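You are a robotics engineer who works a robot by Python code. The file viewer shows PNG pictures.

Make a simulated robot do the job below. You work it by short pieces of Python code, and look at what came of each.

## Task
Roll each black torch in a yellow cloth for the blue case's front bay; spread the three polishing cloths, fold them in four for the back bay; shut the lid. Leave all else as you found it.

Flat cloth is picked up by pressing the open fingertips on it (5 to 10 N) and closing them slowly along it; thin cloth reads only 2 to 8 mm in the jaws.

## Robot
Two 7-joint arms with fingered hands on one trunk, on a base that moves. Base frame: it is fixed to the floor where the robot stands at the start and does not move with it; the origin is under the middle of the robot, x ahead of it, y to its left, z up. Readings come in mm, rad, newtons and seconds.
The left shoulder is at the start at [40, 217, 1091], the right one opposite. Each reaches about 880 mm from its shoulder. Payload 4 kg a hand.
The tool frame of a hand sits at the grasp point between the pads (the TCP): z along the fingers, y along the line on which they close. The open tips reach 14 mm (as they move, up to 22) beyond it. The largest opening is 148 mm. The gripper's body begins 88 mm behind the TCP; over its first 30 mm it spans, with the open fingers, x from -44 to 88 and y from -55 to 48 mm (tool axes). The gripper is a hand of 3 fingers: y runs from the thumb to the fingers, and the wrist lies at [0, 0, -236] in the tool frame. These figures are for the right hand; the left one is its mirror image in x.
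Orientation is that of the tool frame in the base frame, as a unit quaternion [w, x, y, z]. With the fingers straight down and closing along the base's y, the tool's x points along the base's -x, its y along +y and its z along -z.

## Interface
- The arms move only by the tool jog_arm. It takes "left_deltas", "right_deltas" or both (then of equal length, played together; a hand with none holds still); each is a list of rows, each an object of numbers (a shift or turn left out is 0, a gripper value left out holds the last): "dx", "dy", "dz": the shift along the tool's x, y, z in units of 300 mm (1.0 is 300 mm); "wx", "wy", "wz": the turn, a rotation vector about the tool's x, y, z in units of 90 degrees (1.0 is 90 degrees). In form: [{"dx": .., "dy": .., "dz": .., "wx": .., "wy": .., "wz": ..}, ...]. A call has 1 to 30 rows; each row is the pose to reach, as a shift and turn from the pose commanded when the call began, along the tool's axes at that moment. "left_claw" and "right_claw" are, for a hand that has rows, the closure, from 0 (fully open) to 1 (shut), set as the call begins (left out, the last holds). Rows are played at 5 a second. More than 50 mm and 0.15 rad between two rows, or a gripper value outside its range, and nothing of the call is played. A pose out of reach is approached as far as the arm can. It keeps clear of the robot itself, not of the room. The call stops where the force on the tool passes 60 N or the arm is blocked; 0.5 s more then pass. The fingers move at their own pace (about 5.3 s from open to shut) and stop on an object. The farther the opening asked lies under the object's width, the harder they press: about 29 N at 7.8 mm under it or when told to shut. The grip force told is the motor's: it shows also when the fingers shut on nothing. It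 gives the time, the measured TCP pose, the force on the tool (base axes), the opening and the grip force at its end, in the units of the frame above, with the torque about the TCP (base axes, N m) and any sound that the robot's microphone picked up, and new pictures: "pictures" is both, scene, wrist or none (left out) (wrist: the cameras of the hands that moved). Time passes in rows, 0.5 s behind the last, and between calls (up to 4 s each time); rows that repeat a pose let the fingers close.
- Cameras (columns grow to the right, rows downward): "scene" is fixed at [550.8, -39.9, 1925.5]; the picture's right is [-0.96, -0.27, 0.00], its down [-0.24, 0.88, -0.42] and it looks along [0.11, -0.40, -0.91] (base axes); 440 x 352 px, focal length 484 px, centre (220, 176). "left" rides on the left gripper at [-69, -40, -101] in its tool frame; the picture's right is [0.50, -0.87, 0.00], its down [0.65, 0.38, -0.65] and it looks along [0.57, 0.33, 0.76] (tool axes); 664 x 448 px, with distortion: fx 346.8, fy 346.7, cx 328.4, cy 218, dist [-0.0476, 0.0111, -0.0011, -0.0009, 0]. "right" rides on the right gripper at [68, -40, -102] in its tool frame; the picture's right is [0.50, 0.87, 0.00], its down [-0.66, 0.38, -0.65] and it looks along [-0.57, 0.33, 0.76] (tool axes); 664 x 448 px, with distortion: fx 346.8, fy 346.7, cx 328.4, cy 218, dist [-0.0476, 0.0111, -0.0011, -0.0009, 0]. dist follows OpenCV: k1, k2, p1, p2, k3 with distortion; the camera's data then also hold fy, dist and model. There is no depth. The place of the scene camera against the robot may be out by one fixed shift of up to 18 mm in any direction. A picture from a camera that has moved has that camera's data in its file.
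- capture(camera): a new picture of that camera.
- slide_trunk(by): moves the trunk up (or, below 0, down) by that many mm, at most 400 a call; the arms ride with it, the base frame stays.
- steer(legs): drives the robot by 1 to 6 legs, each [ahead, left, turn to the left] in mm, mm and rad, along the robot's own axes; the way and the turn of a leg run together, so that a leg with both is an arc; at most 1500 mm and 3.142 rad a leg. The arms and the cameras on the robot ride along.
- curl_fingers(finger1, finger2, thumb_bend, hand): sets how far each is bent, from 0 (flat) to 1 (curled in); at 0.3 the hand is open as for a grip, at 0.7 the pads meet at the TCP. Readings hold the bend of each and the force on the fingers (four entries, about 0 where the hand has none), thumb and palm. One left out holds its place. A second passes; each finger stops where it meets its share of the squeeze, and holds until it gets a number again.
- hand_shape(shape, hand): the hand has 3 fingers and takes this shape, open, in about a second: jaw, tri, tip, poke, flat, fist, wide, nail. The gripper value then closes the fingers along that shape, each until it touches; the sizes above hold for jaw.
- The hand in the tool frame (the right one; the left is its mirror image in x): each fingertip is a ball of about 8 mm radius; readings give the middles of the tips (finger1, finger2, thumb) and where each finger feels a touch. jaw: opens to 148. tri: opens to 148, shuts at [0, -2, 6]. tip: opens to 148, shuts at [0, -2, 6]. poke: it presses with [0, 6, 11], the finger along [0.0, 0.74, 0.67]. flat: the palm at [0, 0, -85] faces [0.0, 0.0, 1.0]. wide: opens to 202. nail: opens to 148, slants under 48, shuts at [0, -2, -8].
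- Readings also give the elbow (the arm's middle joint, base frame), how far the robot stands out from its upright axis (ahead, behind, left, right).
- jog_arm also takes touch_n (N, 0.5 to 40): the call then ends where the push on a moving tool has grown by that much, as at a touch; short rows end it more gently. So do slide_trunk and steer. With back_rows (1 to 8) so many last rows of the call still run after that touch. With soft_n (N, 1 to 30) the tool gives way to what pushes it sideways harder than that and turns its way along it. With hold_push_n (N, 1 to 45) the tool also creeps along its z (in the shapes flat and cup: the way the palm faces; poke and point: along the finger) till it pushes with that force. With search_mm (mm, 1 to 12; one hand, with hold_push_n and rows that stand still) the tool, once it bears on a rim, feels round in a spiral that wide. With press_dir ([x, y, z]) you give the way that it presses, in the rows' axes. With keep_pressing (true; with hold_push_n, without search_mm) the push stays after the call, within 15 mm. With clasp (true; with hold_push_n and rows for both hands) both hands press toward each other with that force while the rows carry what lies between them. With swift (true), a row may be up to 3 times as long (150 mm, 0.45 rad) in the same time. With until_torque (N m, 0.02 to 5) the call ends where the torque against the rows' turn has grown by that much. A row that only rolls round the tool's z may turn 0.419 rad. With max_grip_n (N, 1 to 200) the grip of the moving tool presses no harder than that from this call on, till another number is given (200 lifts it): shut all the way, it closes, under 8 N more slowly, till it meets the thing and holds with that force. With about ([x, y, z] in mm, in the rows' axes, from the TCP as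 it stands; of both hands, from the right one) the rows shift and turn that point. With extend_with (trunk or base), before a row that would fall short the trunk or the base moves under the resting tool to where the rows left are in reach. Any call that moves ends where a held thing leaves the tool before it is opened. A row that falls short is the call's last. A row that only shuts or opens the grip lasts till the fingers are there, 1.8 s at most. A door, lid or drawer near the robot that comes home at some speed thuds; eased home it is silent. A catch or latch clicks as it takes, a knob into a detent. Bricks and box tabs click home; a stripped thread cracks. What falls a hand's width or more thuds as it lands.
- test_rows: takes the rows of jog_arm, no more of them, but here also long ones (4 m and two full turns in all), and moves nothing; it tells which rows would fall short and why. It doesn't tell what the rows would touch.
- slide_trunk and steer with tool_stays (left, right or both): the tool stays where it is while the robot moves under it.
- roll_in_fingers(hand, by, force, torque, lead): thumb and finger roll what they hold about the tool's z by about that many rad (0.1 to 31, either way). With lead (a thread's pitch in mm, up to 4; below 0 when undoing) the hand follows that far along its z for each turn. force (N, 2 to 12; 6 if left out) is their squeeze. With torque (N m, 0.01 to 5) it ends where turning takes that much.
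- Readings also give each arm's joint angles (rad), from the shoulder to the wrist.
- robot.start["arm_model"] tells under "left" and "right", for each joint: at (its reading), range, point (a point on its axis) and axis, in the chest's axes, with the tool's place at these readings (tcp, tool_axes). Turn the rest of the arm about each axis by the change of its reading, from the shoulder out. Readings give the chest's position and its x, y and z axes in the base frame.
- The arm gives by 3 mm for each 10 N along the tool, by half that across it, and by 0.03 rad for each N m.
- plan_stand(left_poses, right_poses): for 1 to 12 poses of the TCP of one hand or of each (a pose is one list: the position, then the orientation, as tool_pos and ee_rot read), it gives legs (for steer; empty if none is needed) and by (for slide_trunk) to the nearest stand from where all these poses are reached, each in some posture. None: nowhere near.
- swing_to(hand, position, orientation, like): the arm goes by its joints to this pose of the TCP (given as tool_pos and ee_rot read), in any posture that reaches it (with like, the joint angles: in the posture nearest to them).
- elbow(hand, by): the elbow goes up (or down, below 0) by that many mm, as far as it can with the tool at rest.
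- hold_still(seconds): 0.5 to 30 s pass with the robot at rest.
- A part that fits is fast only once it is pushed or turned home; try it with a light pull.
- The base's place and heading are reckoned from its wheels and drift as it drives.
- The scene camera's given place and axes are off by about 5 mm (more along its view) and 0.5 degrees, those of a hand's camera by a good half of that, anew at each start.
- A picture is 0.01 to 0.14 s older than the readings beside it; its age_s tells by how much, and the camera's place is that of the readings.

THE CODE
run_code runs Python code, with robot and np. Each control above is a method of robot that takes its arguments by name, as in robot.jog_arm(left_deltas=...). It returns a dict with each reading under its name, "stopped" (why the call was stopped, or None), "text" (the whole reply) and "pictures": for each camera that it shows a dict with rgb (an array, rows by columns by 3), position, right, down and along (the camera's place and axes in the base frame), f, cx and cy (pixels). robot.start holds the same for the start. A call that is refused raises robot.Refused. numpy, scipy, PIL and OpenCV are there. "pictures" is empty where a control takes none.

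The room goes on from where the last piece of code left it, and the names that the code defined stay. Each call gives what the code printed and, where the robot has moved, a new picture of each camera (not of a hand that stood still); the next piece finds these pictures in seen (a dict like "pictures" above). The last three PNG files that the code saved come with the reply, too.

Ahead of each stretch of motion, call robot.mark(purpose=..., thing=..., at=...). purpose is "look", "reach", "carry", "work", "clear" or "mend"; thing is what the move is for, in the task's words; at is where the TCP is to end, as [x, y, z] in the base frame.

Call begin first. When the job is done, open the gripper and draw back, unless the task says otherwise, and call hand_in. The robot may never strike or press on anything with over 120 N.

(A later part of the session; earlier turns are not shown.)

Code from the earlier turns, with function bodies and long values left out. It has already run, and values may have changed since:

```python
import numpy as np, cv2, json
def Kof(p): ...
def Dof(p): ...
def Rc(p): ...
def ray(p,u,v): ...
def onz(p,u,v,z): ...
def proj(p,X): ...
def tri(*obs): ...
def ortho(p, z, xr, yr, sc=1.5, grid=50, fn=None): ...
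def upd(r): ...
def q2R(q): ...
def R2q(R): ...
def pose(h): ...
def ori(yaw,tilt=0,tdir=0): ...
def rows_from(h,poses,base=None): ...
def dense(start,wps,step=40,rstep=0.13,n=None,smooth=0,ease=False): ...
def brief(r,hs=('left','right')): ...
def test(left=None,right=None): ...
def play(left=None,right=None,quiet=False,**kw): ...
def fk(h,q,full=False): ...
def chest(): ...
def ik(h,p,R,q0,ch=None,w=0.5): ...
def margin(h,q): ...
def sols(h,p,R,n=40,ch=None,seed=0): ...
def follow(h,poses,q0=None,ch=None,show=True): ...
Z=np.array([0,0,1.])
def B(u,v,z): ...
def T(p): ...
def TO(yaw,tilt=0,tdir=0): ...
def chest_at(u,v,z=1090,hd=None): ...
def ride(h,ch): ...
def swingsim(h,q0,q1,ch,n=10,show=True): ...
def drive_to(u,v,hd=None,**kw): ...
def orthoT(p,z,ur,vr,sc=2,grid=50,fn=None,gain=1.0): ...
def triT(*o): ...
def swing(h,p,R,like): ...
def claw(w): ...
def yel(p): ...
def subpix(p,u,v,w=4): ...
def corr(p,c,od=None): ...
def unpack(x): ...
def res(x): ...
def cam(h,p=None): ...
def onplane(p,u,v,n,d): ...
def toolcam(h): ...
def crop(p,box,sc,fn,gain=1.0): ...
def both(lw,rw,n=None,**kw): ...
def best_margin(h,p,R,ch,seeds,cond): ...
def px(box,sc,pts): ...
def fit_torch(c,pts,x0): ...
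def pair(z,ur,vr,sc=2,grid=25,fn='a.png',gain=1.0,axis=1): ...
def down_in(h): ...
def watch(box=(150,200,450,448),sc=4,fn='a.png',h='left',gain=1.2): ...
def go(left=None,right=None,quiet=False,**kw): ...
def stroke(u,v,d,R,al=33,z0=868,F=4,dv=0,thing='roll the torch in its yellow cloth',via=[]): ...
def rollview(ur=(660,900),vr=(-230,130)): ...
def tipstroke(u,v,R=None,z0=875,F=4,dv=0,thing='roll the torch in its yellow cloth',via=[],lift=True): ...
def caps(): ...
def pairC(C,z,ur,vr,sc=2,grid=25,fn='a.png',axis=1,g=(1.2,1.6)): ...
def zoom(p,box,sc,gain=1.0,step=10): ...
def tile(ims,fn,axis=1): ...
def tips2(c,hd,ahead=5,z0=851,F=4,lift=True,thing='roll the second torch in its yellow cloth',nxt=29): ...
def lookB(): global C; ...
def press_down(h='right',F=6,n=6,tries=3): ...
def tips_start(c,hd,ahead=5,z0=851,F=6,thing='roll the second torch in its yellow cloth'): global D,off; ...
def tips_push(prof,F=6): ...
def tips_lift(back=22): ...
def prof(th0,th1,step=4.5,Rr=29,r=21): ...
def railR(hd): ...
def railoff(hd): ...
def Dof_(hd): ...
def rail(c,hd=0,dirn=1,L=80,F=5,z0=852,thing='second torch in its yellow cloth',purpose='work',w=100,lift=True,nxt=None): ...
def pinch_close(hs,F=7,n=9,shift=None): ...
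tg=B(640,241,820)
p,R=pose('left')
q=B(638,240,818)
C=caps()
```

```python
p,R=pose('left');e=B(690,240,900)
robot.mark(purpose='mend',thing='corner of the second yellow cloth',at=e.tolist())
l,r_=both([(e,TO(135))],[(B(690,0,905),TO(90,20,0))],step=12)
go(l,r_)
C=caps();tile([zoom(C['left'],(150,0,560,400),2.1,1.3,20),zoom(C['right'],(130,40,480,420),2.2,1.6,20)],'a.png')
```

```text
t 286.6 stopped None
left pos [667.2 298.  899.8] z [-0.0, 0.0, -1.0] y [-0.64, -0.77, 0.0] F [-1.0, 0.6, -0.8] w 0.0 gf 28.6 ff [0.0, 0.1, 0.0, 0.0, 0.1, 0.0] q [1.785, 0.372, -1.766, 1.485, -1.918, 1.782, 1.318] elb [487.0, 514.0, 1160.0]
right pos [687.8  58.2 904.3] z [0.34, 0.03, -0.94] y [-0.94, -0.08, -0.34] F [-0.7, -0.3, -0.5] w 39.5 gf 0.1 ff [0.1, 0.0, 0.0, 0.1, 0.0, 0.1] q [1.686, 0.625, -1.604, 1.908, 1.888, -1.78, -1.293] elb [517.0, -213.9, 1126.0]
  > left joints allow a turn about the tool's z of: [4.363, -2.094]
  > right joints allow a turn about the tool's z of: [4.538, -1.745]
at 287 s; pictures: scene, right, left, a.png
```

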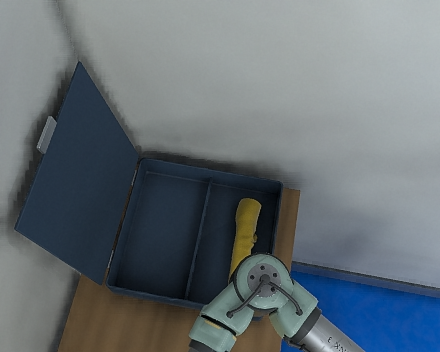

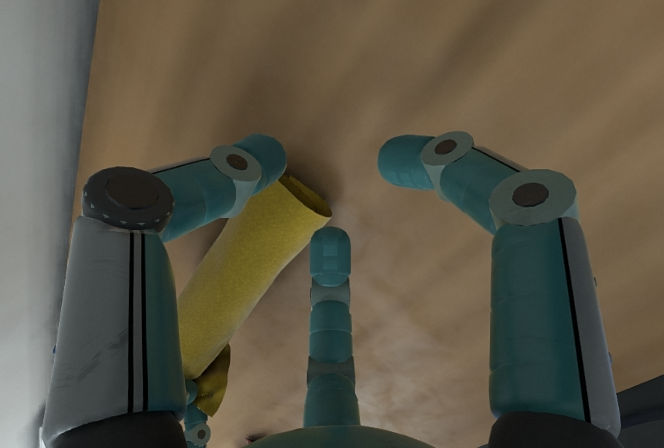

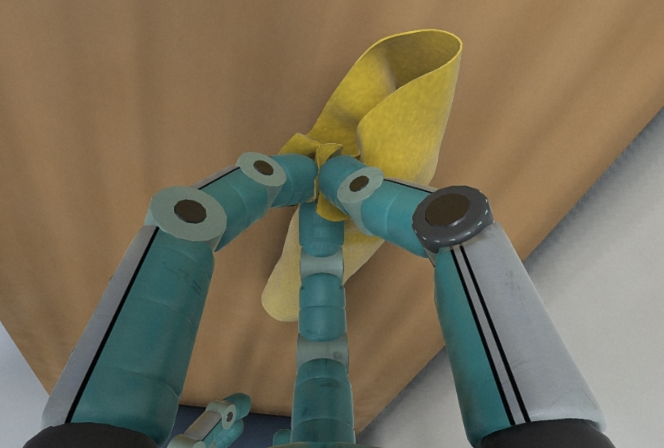

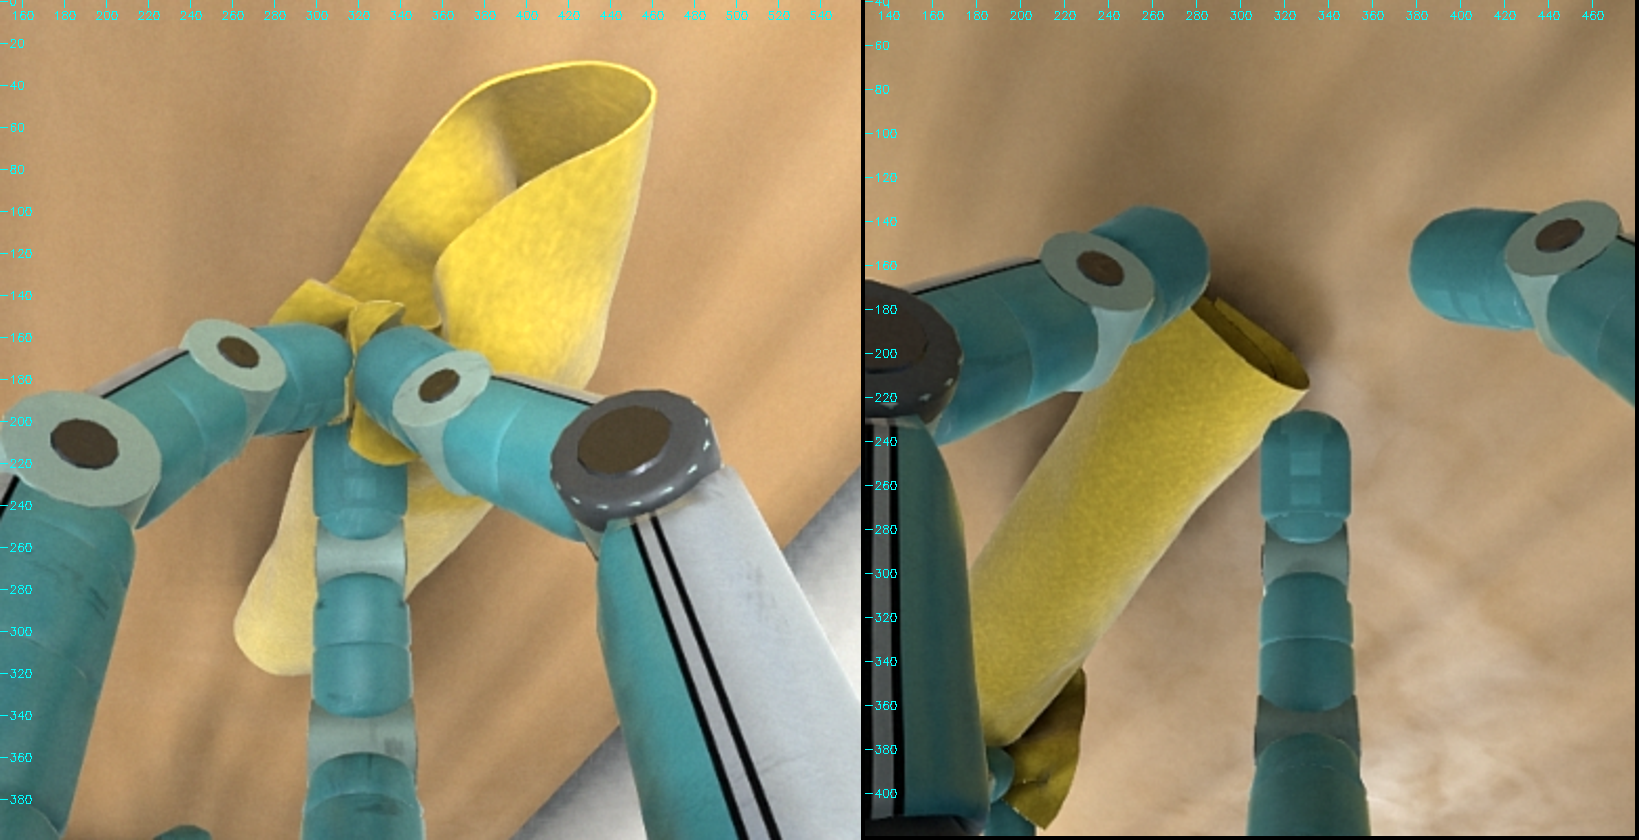

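```python
print(T(onz(C['right'],302,195,815)),T(onz(C['left'],280,315,815)))
for hd in (90,80,70):
    R=railR(hd);o=railoff(hd)
    rows=dense(pose('right'),[(B(640,20,900)+o,R),(B(640,60,850)+o,R),(B(640,330,840)+o,R)],step=45,rstep=.14)
    print(hd,len(rows));test(right=rows[:30])
    follow('right',rows[3::4]+[rows[-1]])
l=dense(pose('left'),[(B(720,200,895),TO(100)),(B(745,120,885),TO(65)),(B(750,70,860),TO(45))],step=45,rstep=.14)
test(left=l);follow('left',l[::3]+[l[-1]])
```

```text
[704.9  63.5 815. ] [701.8  35.9 815. ]
90 20
right hand would fall short: row 17, 18, 19, 20 (row 17: the arm would meet the robot's body; short by 8.0 mm and 0.0 rad; another posture of the arm reaches the last pose; with extend_with the robot looks for a place from which the rows are in reach)
right fingertips at the last pose, as now bent (base frame): [[634.0, 392.0, 853.0], [586.0, 388.0, 853.0], [609.0, 407.0, 891.0]]
[671.0, 65.0, 912.0] [1.43, 0.86, -1.33, 2.07, 1.67, -1.42, -1.95] 0.0 0.0 [472.0, -285.0, 1062.0]
[654.0, 73.0, 920.0] [1.21, 0.99, -1.15, 2.0, 1.9, -1.04, -2.9] 0.0 0.0 [429.0, -321.0, 1023.0]
[637.0, 80.0, 928.0] [0.68, 0.31, 0.05, 1.74, 2.44, -2.38, -2.98] 0.0 0.0 [441.0, -142.0, 839.0]
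[624.0, 212.0, 876.0] [0.6, -0.13, 0.12, 1.72, 2.19, -2.6, -3.0] 0.0 0.0 [416.0, 13.0, 808.0]
[609.0, 389.0, 869.0] [0.62, -0.4, -0.12, 1.69, 1.71, -2.39, -3.0] 40.6 0.115 [397.0, 113.0, 836.0]
[609.0, 389.0, 869.0] [0.62, -0.4, -0.12, 1.69, 1.71, -2.39, -3.0] 40.6 0.115 [397.0, 113.0, 836.0]
80 19
right hand would fall short: row 15, 16, 17, 18, 19 (row 15: the arm would meet the robot's body; short by 7.0 mm and 0.0 rad; another posture of the arm reaches the last pose; with extend_with the robot looks for a place from which the rows are in reach)
right fingertips at the last pose, as now bent (base frame): [[635.0, 387.0, 853.0], [587.0, 392.0, 853.0], [613.0, 407.0, 891.0]]
[670.0, 66.0, 913.0] [1.43, 0.86, -1.34, 2.11, 1.62, -1.42, -1.91] 0.0 0.0 [470.0, -286.0, 1062.0]
[652.0, 74.0, 922.0] [1.2, 1.01, -1.17, 2.06, 1.77, -0.94, -2.85] 0.0 0.0 [422.0, -327.0, 1023.0]
[635.0, 96.0, 910.0] [0.58, 0.22, 0.12, 1.86, 2.27, -2.32, -3.0] 0.0 0.0 [417.0, -114.0, 810.0]
[622.0, 257.0, 874.0] [0.54, -0.4, 0.23, 1.86, 1.91, -2.69, -2.99] 0.0 0.0 [378.0, 101.0, 814.0]
[610.0, 389.0, 869.0] [0.55, -0.4, -0.22, 1.8, 1.44, -2.18, -3.0] 33.0 0.115 [377.0, 114.0, 821.0]
70 18
every row is in reach
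right fingertips at the last pose, as now bent (base frame): [[635.0, 383.0, 853.0], [589.0, 396.0, 853.0], [617.0, 406.0, 891.0]]
[669.0, 67.0, 914.0] [1.43, 0.87, -1.35, 2.14, 1.55, -1.41, -1.85] 0.0 0.0 [469.0, -288.0, 1061.0]
[649.0, 75.0, 923.0] [1.19, 1.04, -1.2, 2.13, 1.61, -0.84, -2.76] 0.0 0.0 [413.0, -334.0, 1023.0]
[634.0, 125.0, 879.0] [1.88, 0.79, -2.44, 2.0, 1.12, 0.31, -2.96] 0.0 0.0 [476.0, -274.0, 1151.0]
[619.0, 301.0, 872.0] [1.23, 0.53, -1.52, 1.95, 0.96, -0.52, -2.55] 0.0 0.0 [515.0, -182.0, 980.0]
[611.0, 389.0, 869.0] [1.18, 0.29, -1.47, 1.81, 0.88, -0.65, -2.45] 0.0 0.0 [529.0, -97.0, 956.0]
every row is in reach
left fingertips at the last pose, as now bent (base frame): [[741.0, 143.0, 853.0], [729.0, 131.0, 853.0], [745.0, 129.0, 853.0]]
[674.0, 290.0, 899.0] [1.78, 0.33, -1.78, 1.42, -1.9, 1.77, 1.16] 0.0 0.0 [495.0, 501.0, 1158.0]
[696.0, 266.0, 896.0] [1.78, 0.23, -1.81, 1.28, -1.86, 1.74, 0.73] 0.0 0.0 [505.0, 468.0, 1158.0]
[716.0, 222.0, 890.0] [1.76, 0.08, -1.84, 1.08, -1.81, 1.74, 0.29] 0.0 0.0 [515.0, 414.0, 1152.0]
[734.0, 171.0, 879.0] [1.73, -0.11, -1.88, 0.8, -1.78, 1.75, -0.2] 0.0 0.0 [517.0, 344.0, 1137.0]
[741.0, 133.0, 860.0] [1.67, -0.27, -1.91, 0.53, -1.76, 1.77, -0.57] 0.0 0.0 [508.0, 287.0, 1113.0]
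at 287 s; pictures: scene
```

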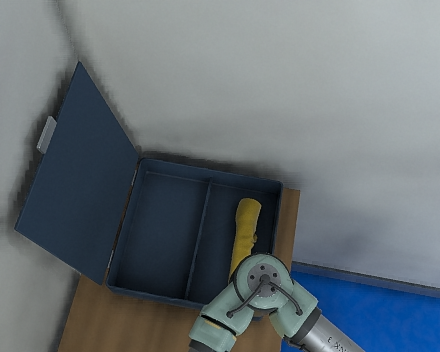

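```python
wl=[]
for t in np.linspace(0,1,13)[1:]:
    c=np.array([695,150])*(1-t)+np.array([578,190])*t;a=np.radians(93-188*t)
    wl.append((B(c[0]+90*np.cos(a),c[1]+90*np.sin(a),895-20*t),TO(135-188*t)))
wl.append((B(572,98,848),TO(-53)))
l=dense(pose('left'),wl,step=30,rstep=.135)
r_=dense(pose('right'),[(B(600,-140,960),TO(90,25,0))],n=10);r_=r_+[r_[-1]]*(len(l)-10)
print(len(l));test(l,r_);follow('left',l[::4]+[l[-1]])
```

```text
26
left hand would fall short: row 24, 25, 26 (row 24: joint 5, 7 at its end (1 is at the shoulder); short by 5.0 mm and 1.361 rad; another posture of the arm reaches the last pose; with extend_with the robot looks for a place from which the rows are in reach)
left fingertips at the last pose, as now bent (base frame): [[571.0, 144.0, 841.0], [560.0, 158.0, 841.0], [556.0, 142.0, 841.0]]
right fingertips at the last pose, as now bent (base frame): [[601.0, -113.0, 950.0], [597.0, -65.0, 949.0], [637.0, -86.0, 967.0]]
[674.0, 299.0, 897.0] [1.78, 0.35, -1.78, 1.43, -1.9, 1.76, 1.16] 0.0 0.0 [492.0, 509.0, 1156.0]
[700.0, 292.0, 891.0] [1.78, 0.28, -1.83, 1.29, -1.85, 1.73, 0.56] 0.0 0.0 [500.0, 485.0, 1157.0]
[714.0, 264.0, 888.0] [1.78, 0.19, -1.87, 1.17, -1.8, 1.71, 0.02] 0.0 0.0 [509.0, 451.0, 1156.0]
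[707.0, 225.0, 885.0] [1.78, 0.11, -1.88, 1.15, -1.77, 1.68, -0.44] 0.0 0.0 [513.0, 422.0, 1157.0]
[676.0, 185.0, 881.0] [1.79, 0.07, -1.87, 1.26, -1.76, 1.65, -0.81] 0.0 0.0 [513.0, 407.0, 1162.0]
[625.0, 156.0, 878.0] [1.82, 0.06, -1.86, 1.47, -1.76, 1.59, -1.1] 0.0 0.0 [512.0, 405.0, 1171.0]
[561.0, 148.0, 875.0] [1.85, 0.09, -1.85, 1.73, -1.78, 1.53, -1.37] 0.0 0.0 [508.0, 414.0, 1182.0]
[562.0, 146.0, 848.0] [1.8, 0.07, -1.88, 1.72, -1.81, 1.49, -1.35] 0.0 0.0 [513.0, 409.0, 1164.0]
at 287 s; pictures: scene
```

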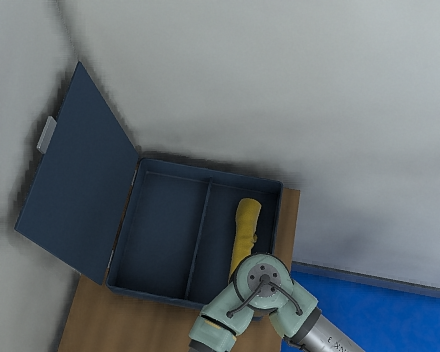

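```python
robot.mark(purpose='mend',thing='second torch in its yellow cloth',at=l[-1][0].tolist())
go(l[:13],r_[:13])
C=caps();tile([zoom(C['left'],(150,0,560,400),2.0,1.3,20),zoom(C['right'],(100,40,520,440),2.0,1.6,20)],'a.png')
```

```text
t 290.3 stopped None
left pos [706.7 224.1 884.9] z [0.01, 0.0, -1.0] y [-0.67, 0.74, -0.0] F [-0.7, 0.4, -1.3] w 0.0 gf 29.3 ff [0.0, 0.0, 0.1, 0.0, 0.1, 0.1] q [1.789, 0.124, -1.874, 1.187, -1.78, 1.676, -0.417] elb [510.0, 427.0, 1161.0]
right pos [608.8 -88.9 960.6] z [0.43, 0.03, -0.9] y [-0.9, -0.08, -0.43] F [-0.2, -0.8, -1.0] w 39.5 gf 0.0 ff [0.0, 0.0, 0.0, 0.0, 0.0, 0.0] q [1.824, 1.117, -1.548, 2.299, 1.988, -1.84, -1.379] elb [397.0, -351.0, 1138.0]
  > left joints allow a turn about the tool's z of: [2.443, -3.491]
  > right joints allow a turn about the tool's z of: [4.538, -2.094]
at 290 s; pictures: scene, right, left, a.png
```

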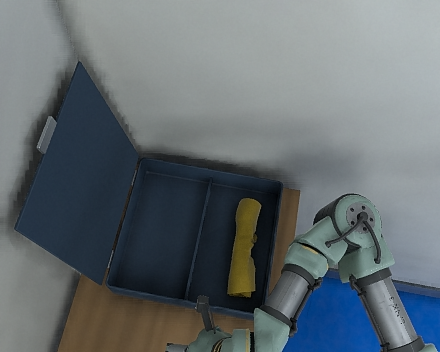

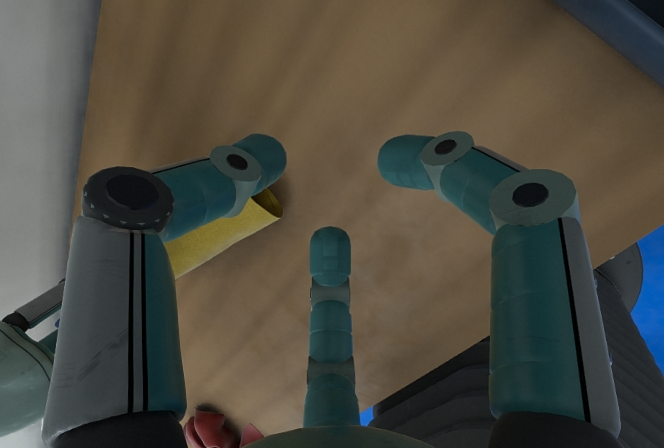

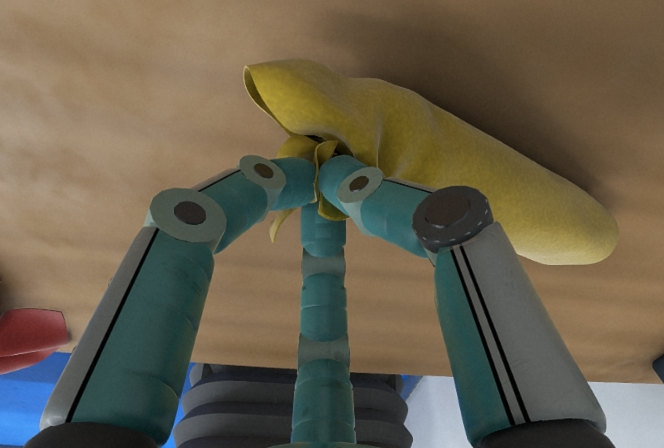

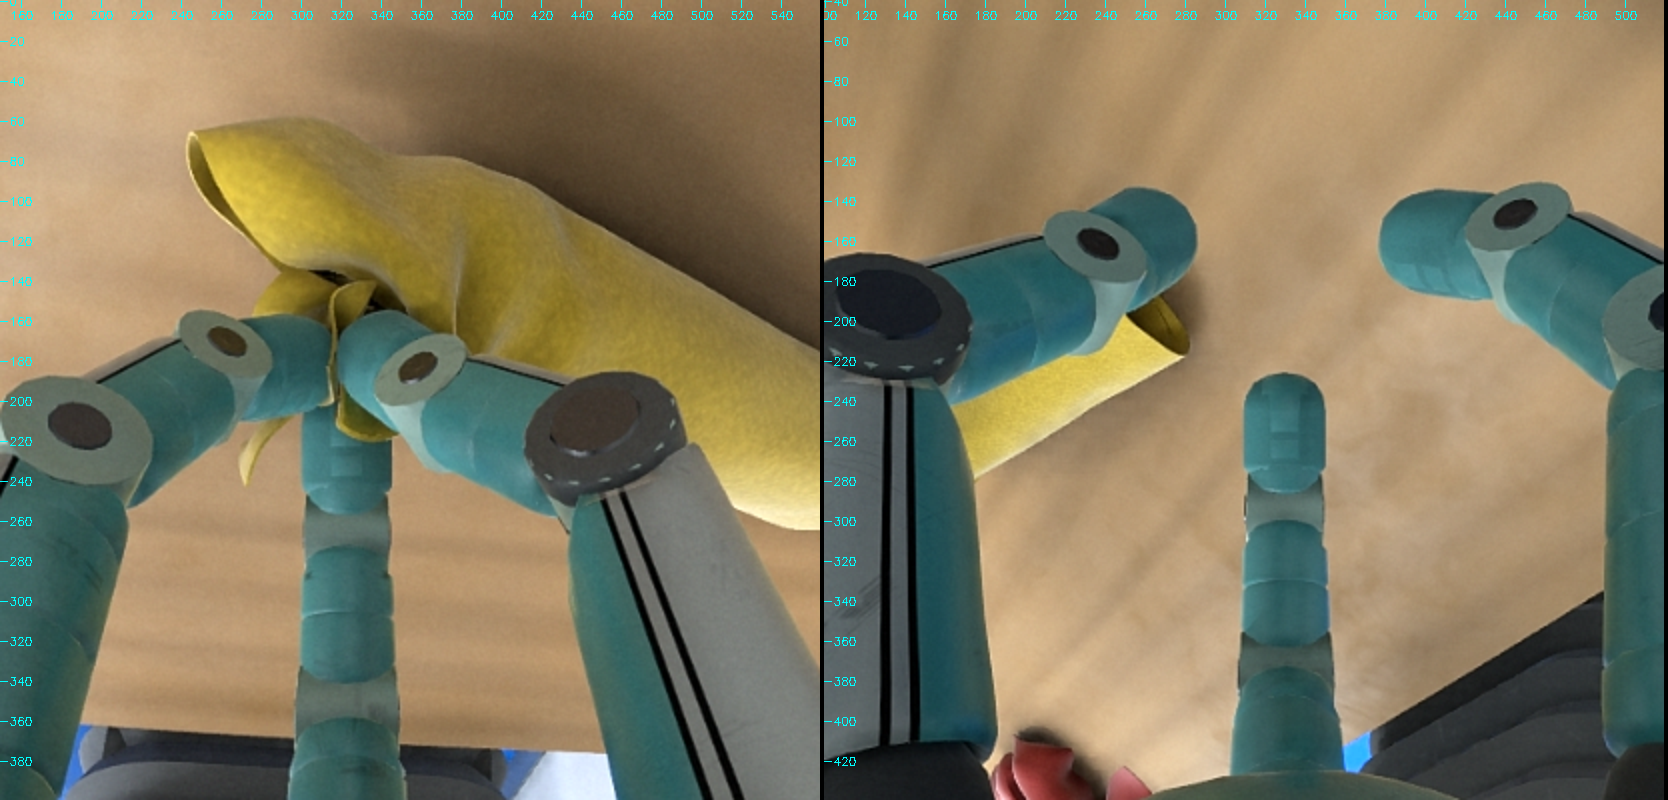

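```python
F0=T(onz(C['right'],272,205,812))[:2];P0=T(pose('left')[0])[:2];Lh=np.linalg.norm(P0-F0);print(F0,P0,Lh)
from scipy.interpolate import CubicSpline
pts=np.array([P0,(690,245),(625,320),(540,335),(462,275),(432,185),(452,100),(515,32),(590,5)])
s=np.r_[0,np.cumsum(np.linalg.norm(np.diff(pts,axis=0),axis=1))];cs=CubicSpline(s,pts)
F=F0.copy();wl=[]
ss=np.linspace(0,s[-1],29)[1:]
for k,x in enumerate(ss):
    P=cs(x);d=P-F;F=P-d/np.linalg.norm(d)*Lh;a=np.degrees(np.arctan2(*(P-F)[::-1]))%360
    yaw=41+(235-41)*(k+1)/len(ss)
    wl.append((B(P[0],P[1],885),TO(yaw)))
    if k%3==0 or k==len(ss)-1: print(np.round(P),np.round(F),round(a),round(yaw))
test(left=wl[:22]);follow('left',wl[::3]+[wl[-1]])
```

```text
[650.1  -5.6] [723.2 163.3] 183.98707733545388
[715. 187.] [656.  12.] 71 48
[682. 259.] [667.  76.] 85 69
[630. 317.] [662. 136.] 100 90
[554. 337.] [645. 177.] 120 110
[485. 303.] [632. 192.] 143 131
[442. 236.] [622. 196.] 167 152
[433. 159.] [614. 195.] 191 173
[461.  85.] [610. 193.] 216 193
[517.  31.] [608. 191.] 240 214
[590.   5.] [607. 188.] 265 235
every row is in reach
left fingertips at the last pose, as now bent (base frame): [[448.0, 116.0, 879.0], [463.0, 122.0, 879.0], [449.0, 130.0, 879.0]]
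[696.0, 247.0, 885.0] [1.79, 0.19, -1.87, 1.25, -1.79, 1.68, -0.23] 0.0 0.0 [508.0, 449.0, 1160.0]
[658.0, 316.0, 885.0] [1.81, 0.41, -1.86, 1.53, -1.84, 1.66, 0.2] 0.0 0.0 [481.0, 528.0, 1164.0]
[601.0, 369.0, 885.0] [1.83, 0.62, -1.85, 1.82, -1.9, 1.67, 0.64] 0.0 0.0 [442.0, 595.0, 1164.0]
[523.0, 383.0, 885.0] [1.83, 0.77, -1.81, 2.14, -1.96, 1.71, 1.17] 0.0 0.0 [409.0, 635.0, 1157.0]
[457.0, 343.0, 885.0] [1.78, 0.71, -1.7, 2.38, -2.0, 1.76, 1.82] 0.0 0.0 [426.0, 619.0, 1148.0]
[420.0, 272.0, 885.0] [1.7, 0.47, -1.58, 2.44, -2.04, 1.83, 2.48] 0.0 0.0 [479.0, 545.0, 1134.0]
[418.0, 195.0, 885.0] [1.65, 0.21, -1.53, 2.31, -2.09, 1.9, 2.93] 0.0 0.0 [511.0, 458.0, 1119.0]
[452.0, 124.0, 885.0] [1.44, 0.01, -1.35, 2.05, -2.43, 2.31, 2.98] 0.0 0.0 [519.0, 386.0, 1050.0]
[512.0, 75.0, 885.0] [1.39, -0.11, -1.28, 1.71, -2.66, 2.45, 3.0] 0.0 0.0 [514.0, 340.0, 1034.0]
[587.0, 55.0, 885.0] [1.37, -0.21, -1.19, 1.35, -2.86, 2.5, 3.0] 0.3 0.002 [509.0, 308.0, 1031.0]
[587.0, 55.0, 885.0] [1.37, -0.21, -1.19, 1.35, -2.86, 2.5, 3.0] 0.3 0.002 [509.0, 308.0, 1031.0]
at 290 s; pictures: scene
```

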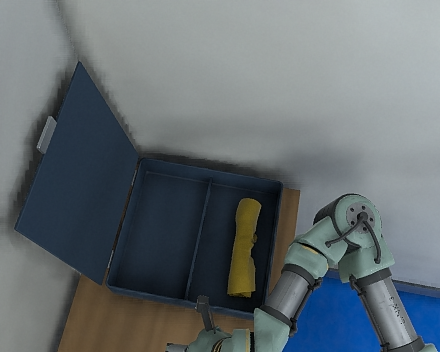

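```python
pts=np.array([P0,(688,235),(625,300),(540,315),(462,260),(432,172),(452,88),(515,22),(594,-3)])
s=np.r_[0,np.cumsum(np.linalg.norm(np.diff(pts,axis=0),axis=1))];cs=CubicSpline(s,pts)
ss=np.linspace(0,s[-1],27)[1:];wl=[]
for k,x in enumerate(ss):
    P=cs(x);t=(k+1)/len(ss);wl.append((B(P[0],P[1],885),TO(41+(208-41)*min(1,t*1.1))))
r_=dense(pose('right'),[(B(640,-230,1000),TO(90,25,0))],n=10);r_=r_+[r_[-1]]*(len(wl)-10)
test(wl,r_)
robot.mark(purpose='mend',thing='second torch in its yellow cloth',at=wl[-1][0].tolist())
go(wl,r_)
C=caps();tile([zoom(C['left'],(0,0,664,448),1.3,1.3,40),zoom(C['right'],(0,0,664,448),1.3,1.6,40)],'a.png')
```

```text
every row is in reach
left fingertips at the last pose, as now bent (base frame): [[590.0, 39.0, 879.0], [603.0, 48.0, 879.0], [588.0, 53.0, 879.0]]
right fingertips at the last pose, as now bent (base frame): [[649.0, -199.0, 989.0], [645.0, -151.0, 989.0], [685.0, -172.0, 1007.0]]
Traceback (most recent call last):
  File "code121", line 9, in <module>
    go(wl,r_)
    ~~^^^^^^^
  File "code52", line 4, in go
    r=play(left,right,quiet=True,**kw)
  File "code4", line 52, in play
    r=upd(robot.jog_arm(**kw))
          ~~~~~~~~~~~~~^^^^^^
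Refused: row 1 steps farther than a row can; nothing moved
at 290 s; pictures: scene
```

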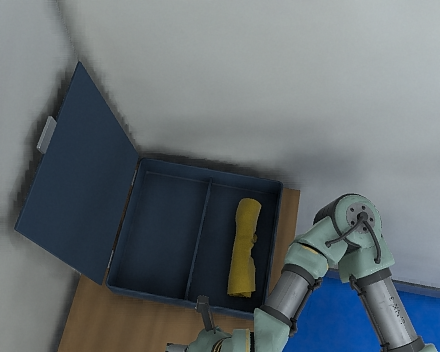

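```python
l=dense(pose('left'),wl,n=27,step=40,rstep=.13)
r_=dense(pose('right'),[(B(640,-230,1000),TO(90,25,0))],n=10);r_=r_+[r_[-1]]*(len(l)-10)
go(l,r_)
C=caps();tile([zoom(C['left'],(0,0,664,448),1.3,1.3,40),zoom(C['right'],(0,0,664,448),1.3,1.6,40)],'a.png')
```

```text
t 296.2 stopped None
left pos [591.7  47.5 886. ] z [-0.01, -0.0, -1.0] y [0.54, -0.84, 0.0] F [-0.5, 0.1, -0.3] w 0.0 gf 29.0 ff [0.0, 0.1, 0.0, 0.0, 0.1, 0.0] q [1.55, -0.171, -1.433, 1.33, -2.339, 2.098, 2.841] elb [515.0, 318.0, 1090.0]
right pos [ 657.  -174.7 1000.3] z [0.42, 0.03, -0.91] y [-0.9, -0.07, -0.42] F [0.4, -0.4, -0.9] w 39.5 gf 0.0 ff [0.0, 0.0, 0.0, 0.1, 0.1, 0.0] q [1.829, 1.22, -1.466, 2.004, 2.079, -1.869, -1.761] elb [365.0, -371.0, 1136.0]
  > left joints allow a turn about the tool's z of: [5.934, -0.349]
  > right joints allow a turn about the tool's z of: [4.887, -1.222]
at 296 s; pictures: scene, right, left, a.png
```

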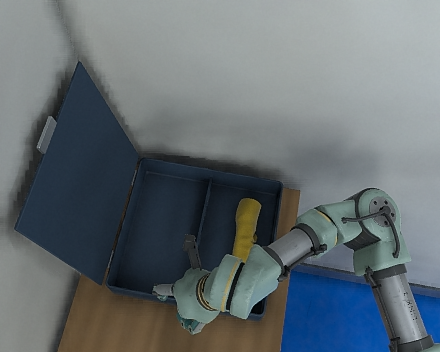

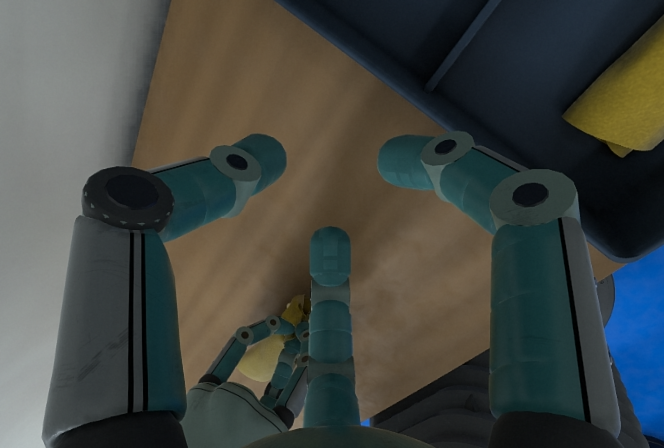

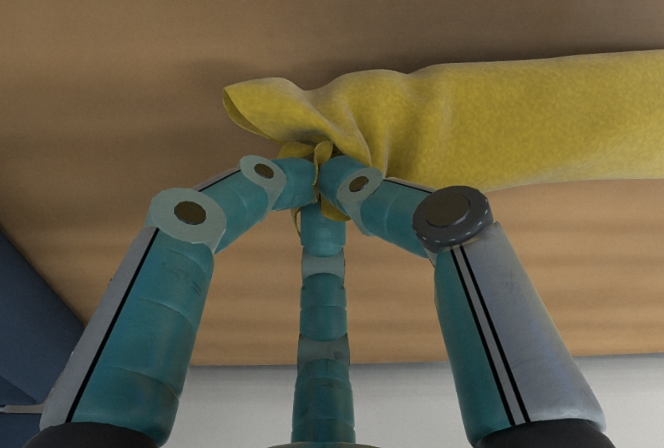

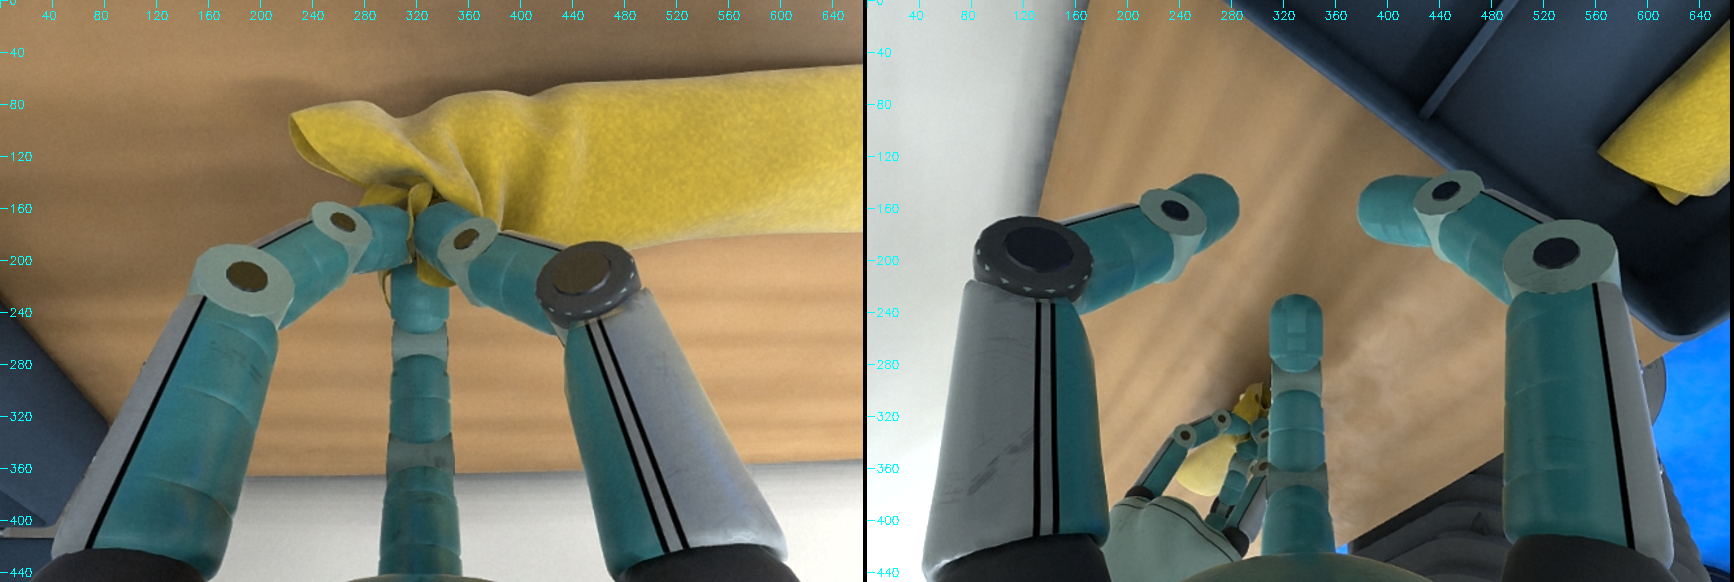

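```python
p,R=pose('left');e=B(618,-8,836)
robot.mark(purpose='mend',thing='second torch in its yellow cloth',at=e.tolist())
go(left=dense((p,R),[(B(600,-7,858),R),(e,R)],step=12,smooth=1),quiet=True)
play(left=[(e,R)]*7,left_claw=claw(44),quiet=True)
robot.mark(purpose='clear',thing='second torch in its yellow cloth',at=B(690,330,925).tolist())
l=dense((e,R),[(e+Z*60,R),(B(640,100,935),TO(170)),(B(690,330,925),TO(100,15,-90))],step=35,rstep=.135,smooth=1)
r_=[pose('right')]*5+dense(pose('right'),[(B(590,-20,930),TO(90,35,0))],n=len(l)-5)
go(l,r_,right_claw=claw(100))
C=caps();pairC(C,820,(480,760),(-100,260),2.2,25,'a.png')
```

```text
t 305.2 stopped None
left pos [659.9 387.6 925.9] z [0.02, -0.26, -0.97] y [-0.97, -0.25, 0.04] F [-0.7, -0.2, 0.0] w 46.5 gf 0.1 ff [0.0, 0.1, 0.1, 0.1, 0.0, 0.0] q [1.679, 0.707, -1.536, 1.552, -1.873, 1.778, 0.471] elb [430.0, 618.0, 1124.0]
right pos [590.1  31.8 930. ] z [0.58, 0.05, -0.82] y [-0.81, -0.07, -0.58] F [-0.1, -0.6, -1.1] w 97.8 gf 0.0 ff [0.0, 0.0, 0.0, 0.0, 0.1, 0.1] q [1.77, 0.757, -1.66, 2.506, 1.717, -1.943, -0.75] elb [489.0, -256.0, 1145.0]
  > left joints allow a turn about the tool's z of: [3.491, -2.618]
  > right joints allow a turn about the tool's z of: [3.665, -2.269]
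at 305 s; pictures: scene, right, left, a.png
```

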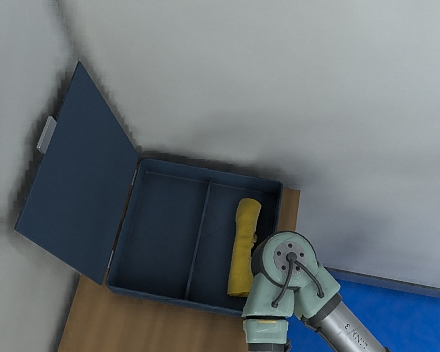

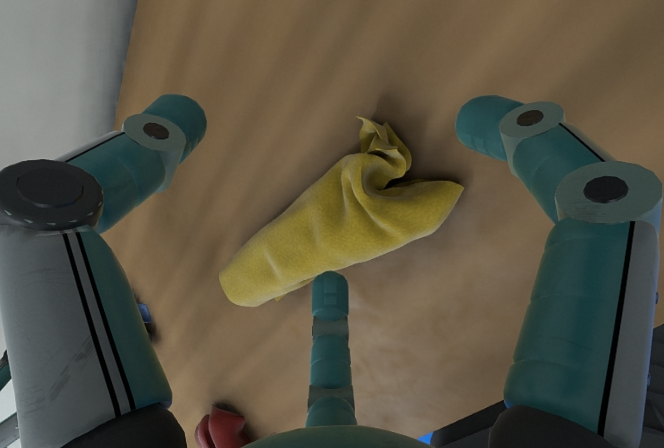

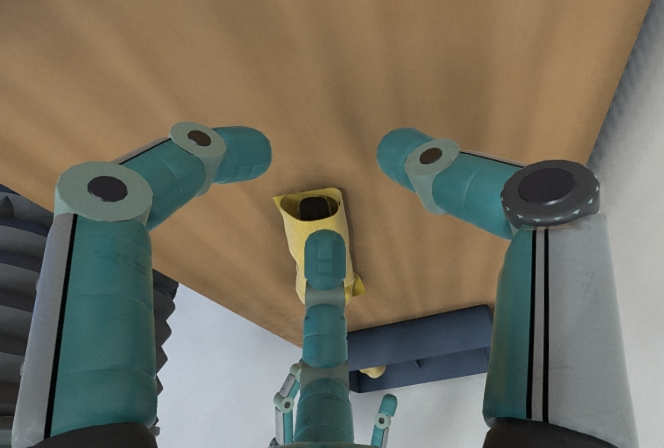

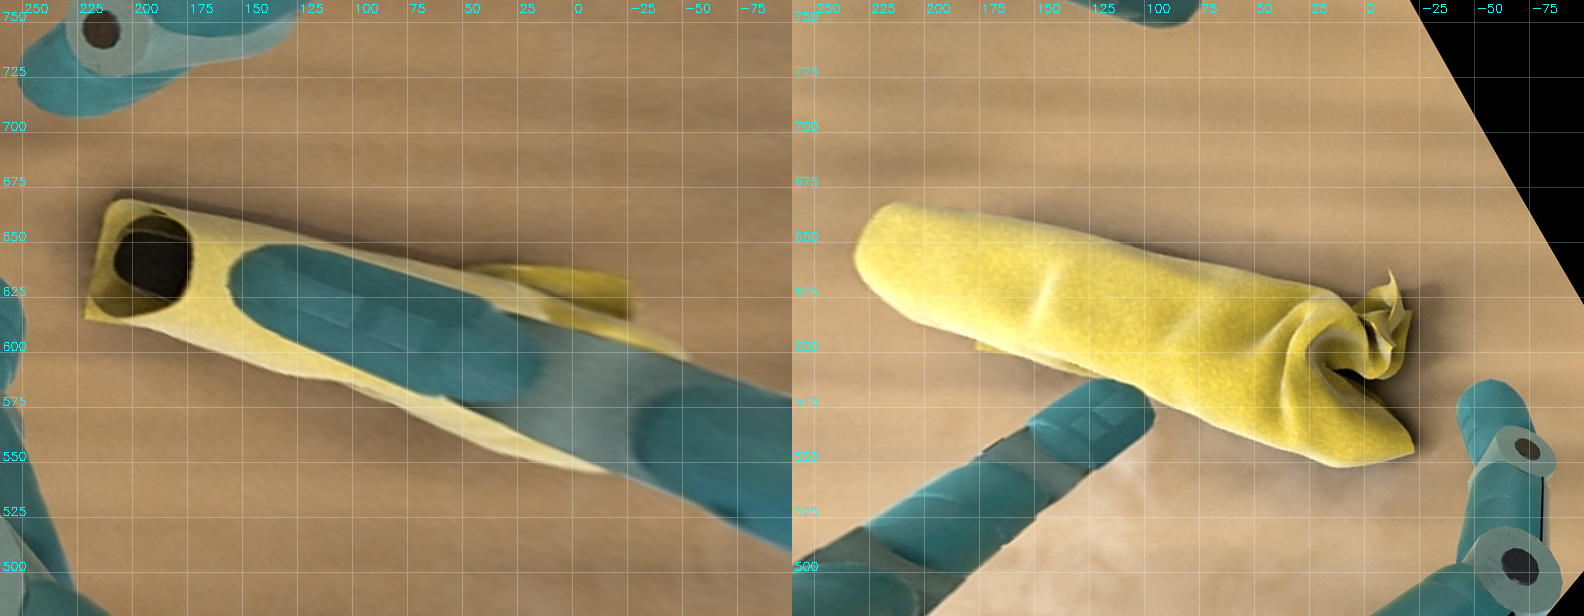

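```python
rail((620,112),-12,1,purpose='mend',z0=853)
C=caps();pairC(C,815,(520,800),(-100,260),2.2,25,'a.png');crop(C['left'],(230,150,440,330),5,'b.png',1.3)
```

```text
touch tip [622.2 111.  847.9] [-0.3, 0.1, 6.3] [5.1, 0.0, 0.0, 0.1, 0.0, 0.1] 99.1
end tip [701.1  94.4 835.6] [0.6, -0.6, -1.6] None
at 314 s; pictures: scene, right, a.png, b.png
```

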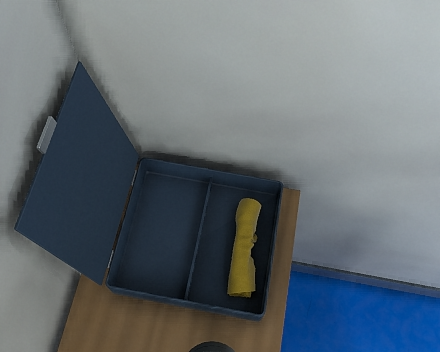

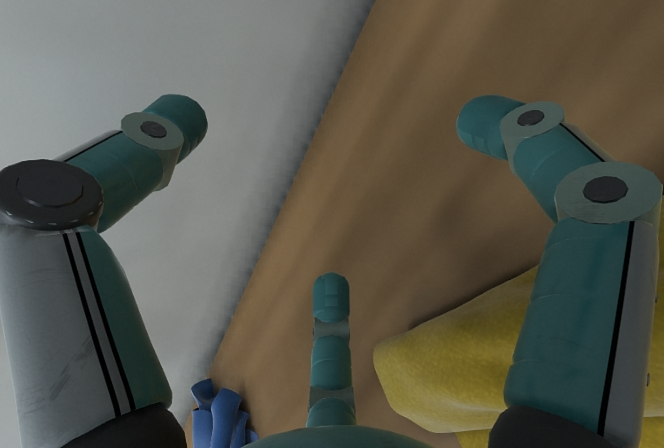

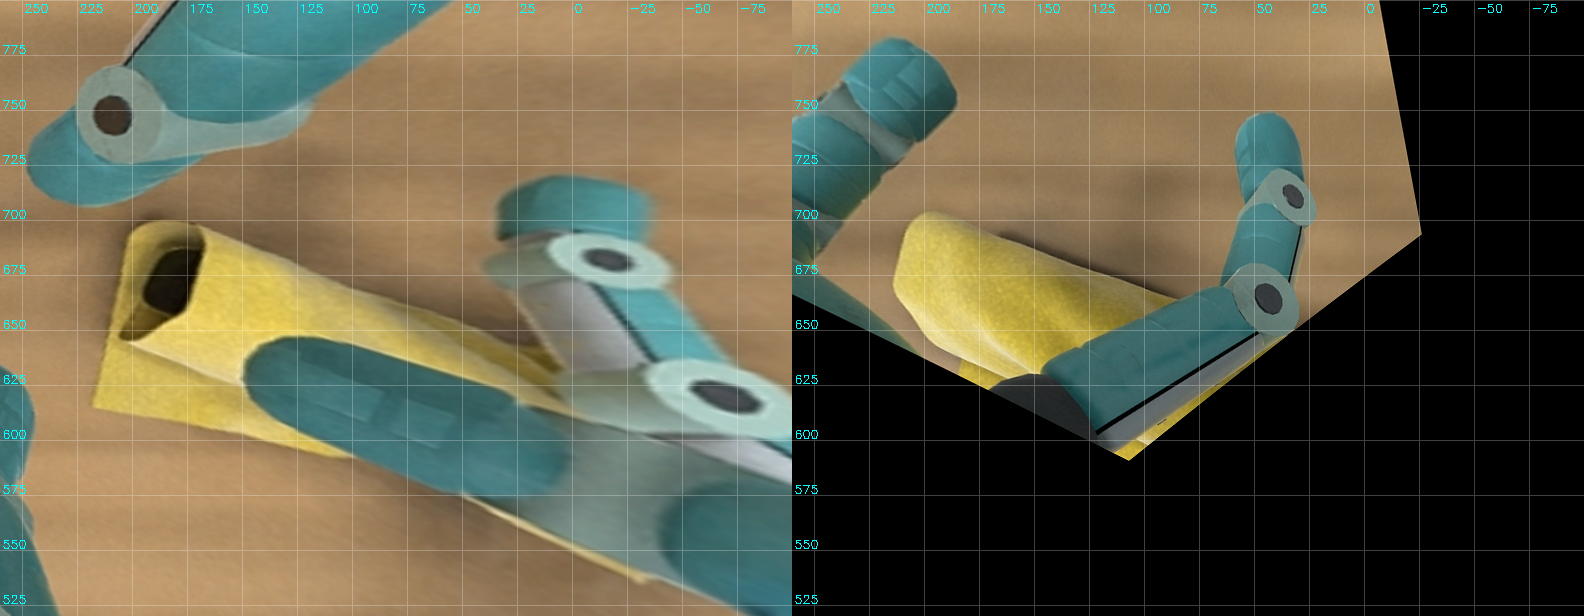

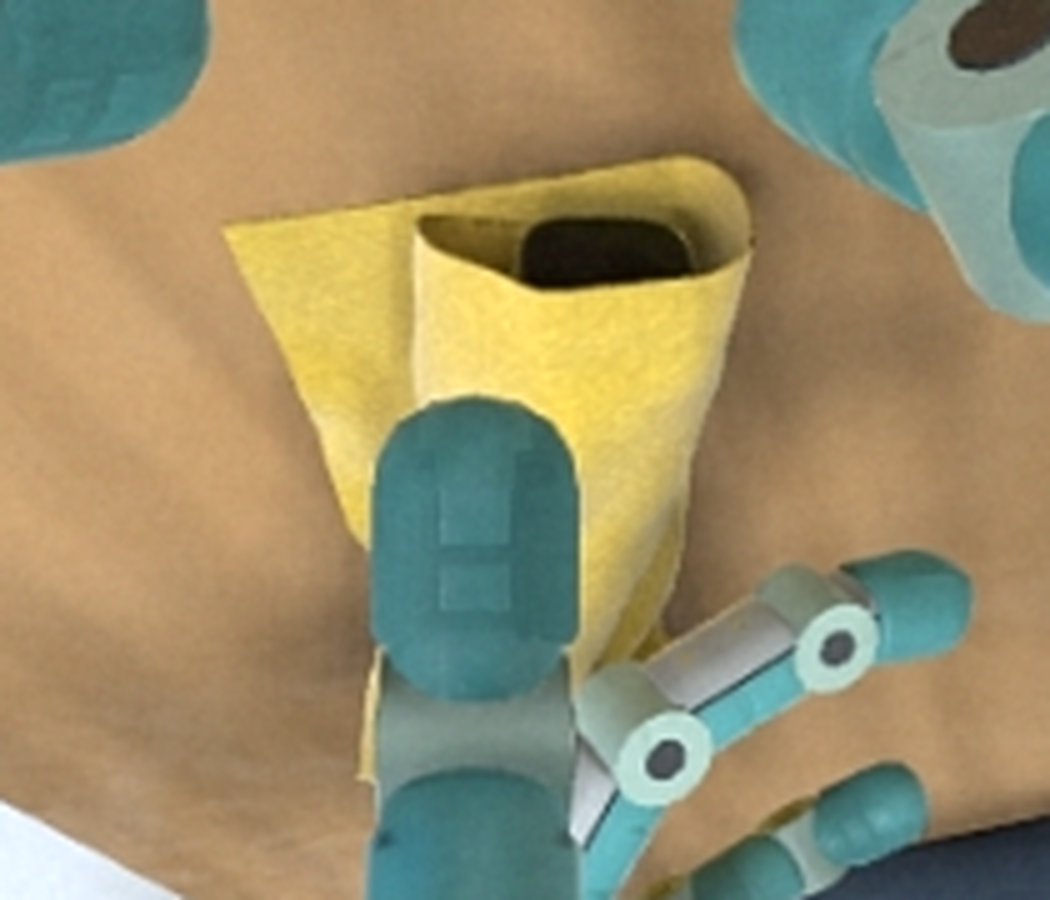

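```python
hd=-18;e=B(615,85,895)+railoff(hd)
robot.mark(purpose='mend',thing='second torch in its yellow cloth',at=e.tolist())
go(right=dense(pose('right'),[(e,railR(hd))],step=22),quiet=True)
C=caps();pairC(C,820,(520,760),(-60,260),2.5,25,'a.png');crop(C['right'],(250,0,664,448),2.4,'b.png',1.6)
```

```text
at 315 s; pictures: scene, right, a.png, b.png
```

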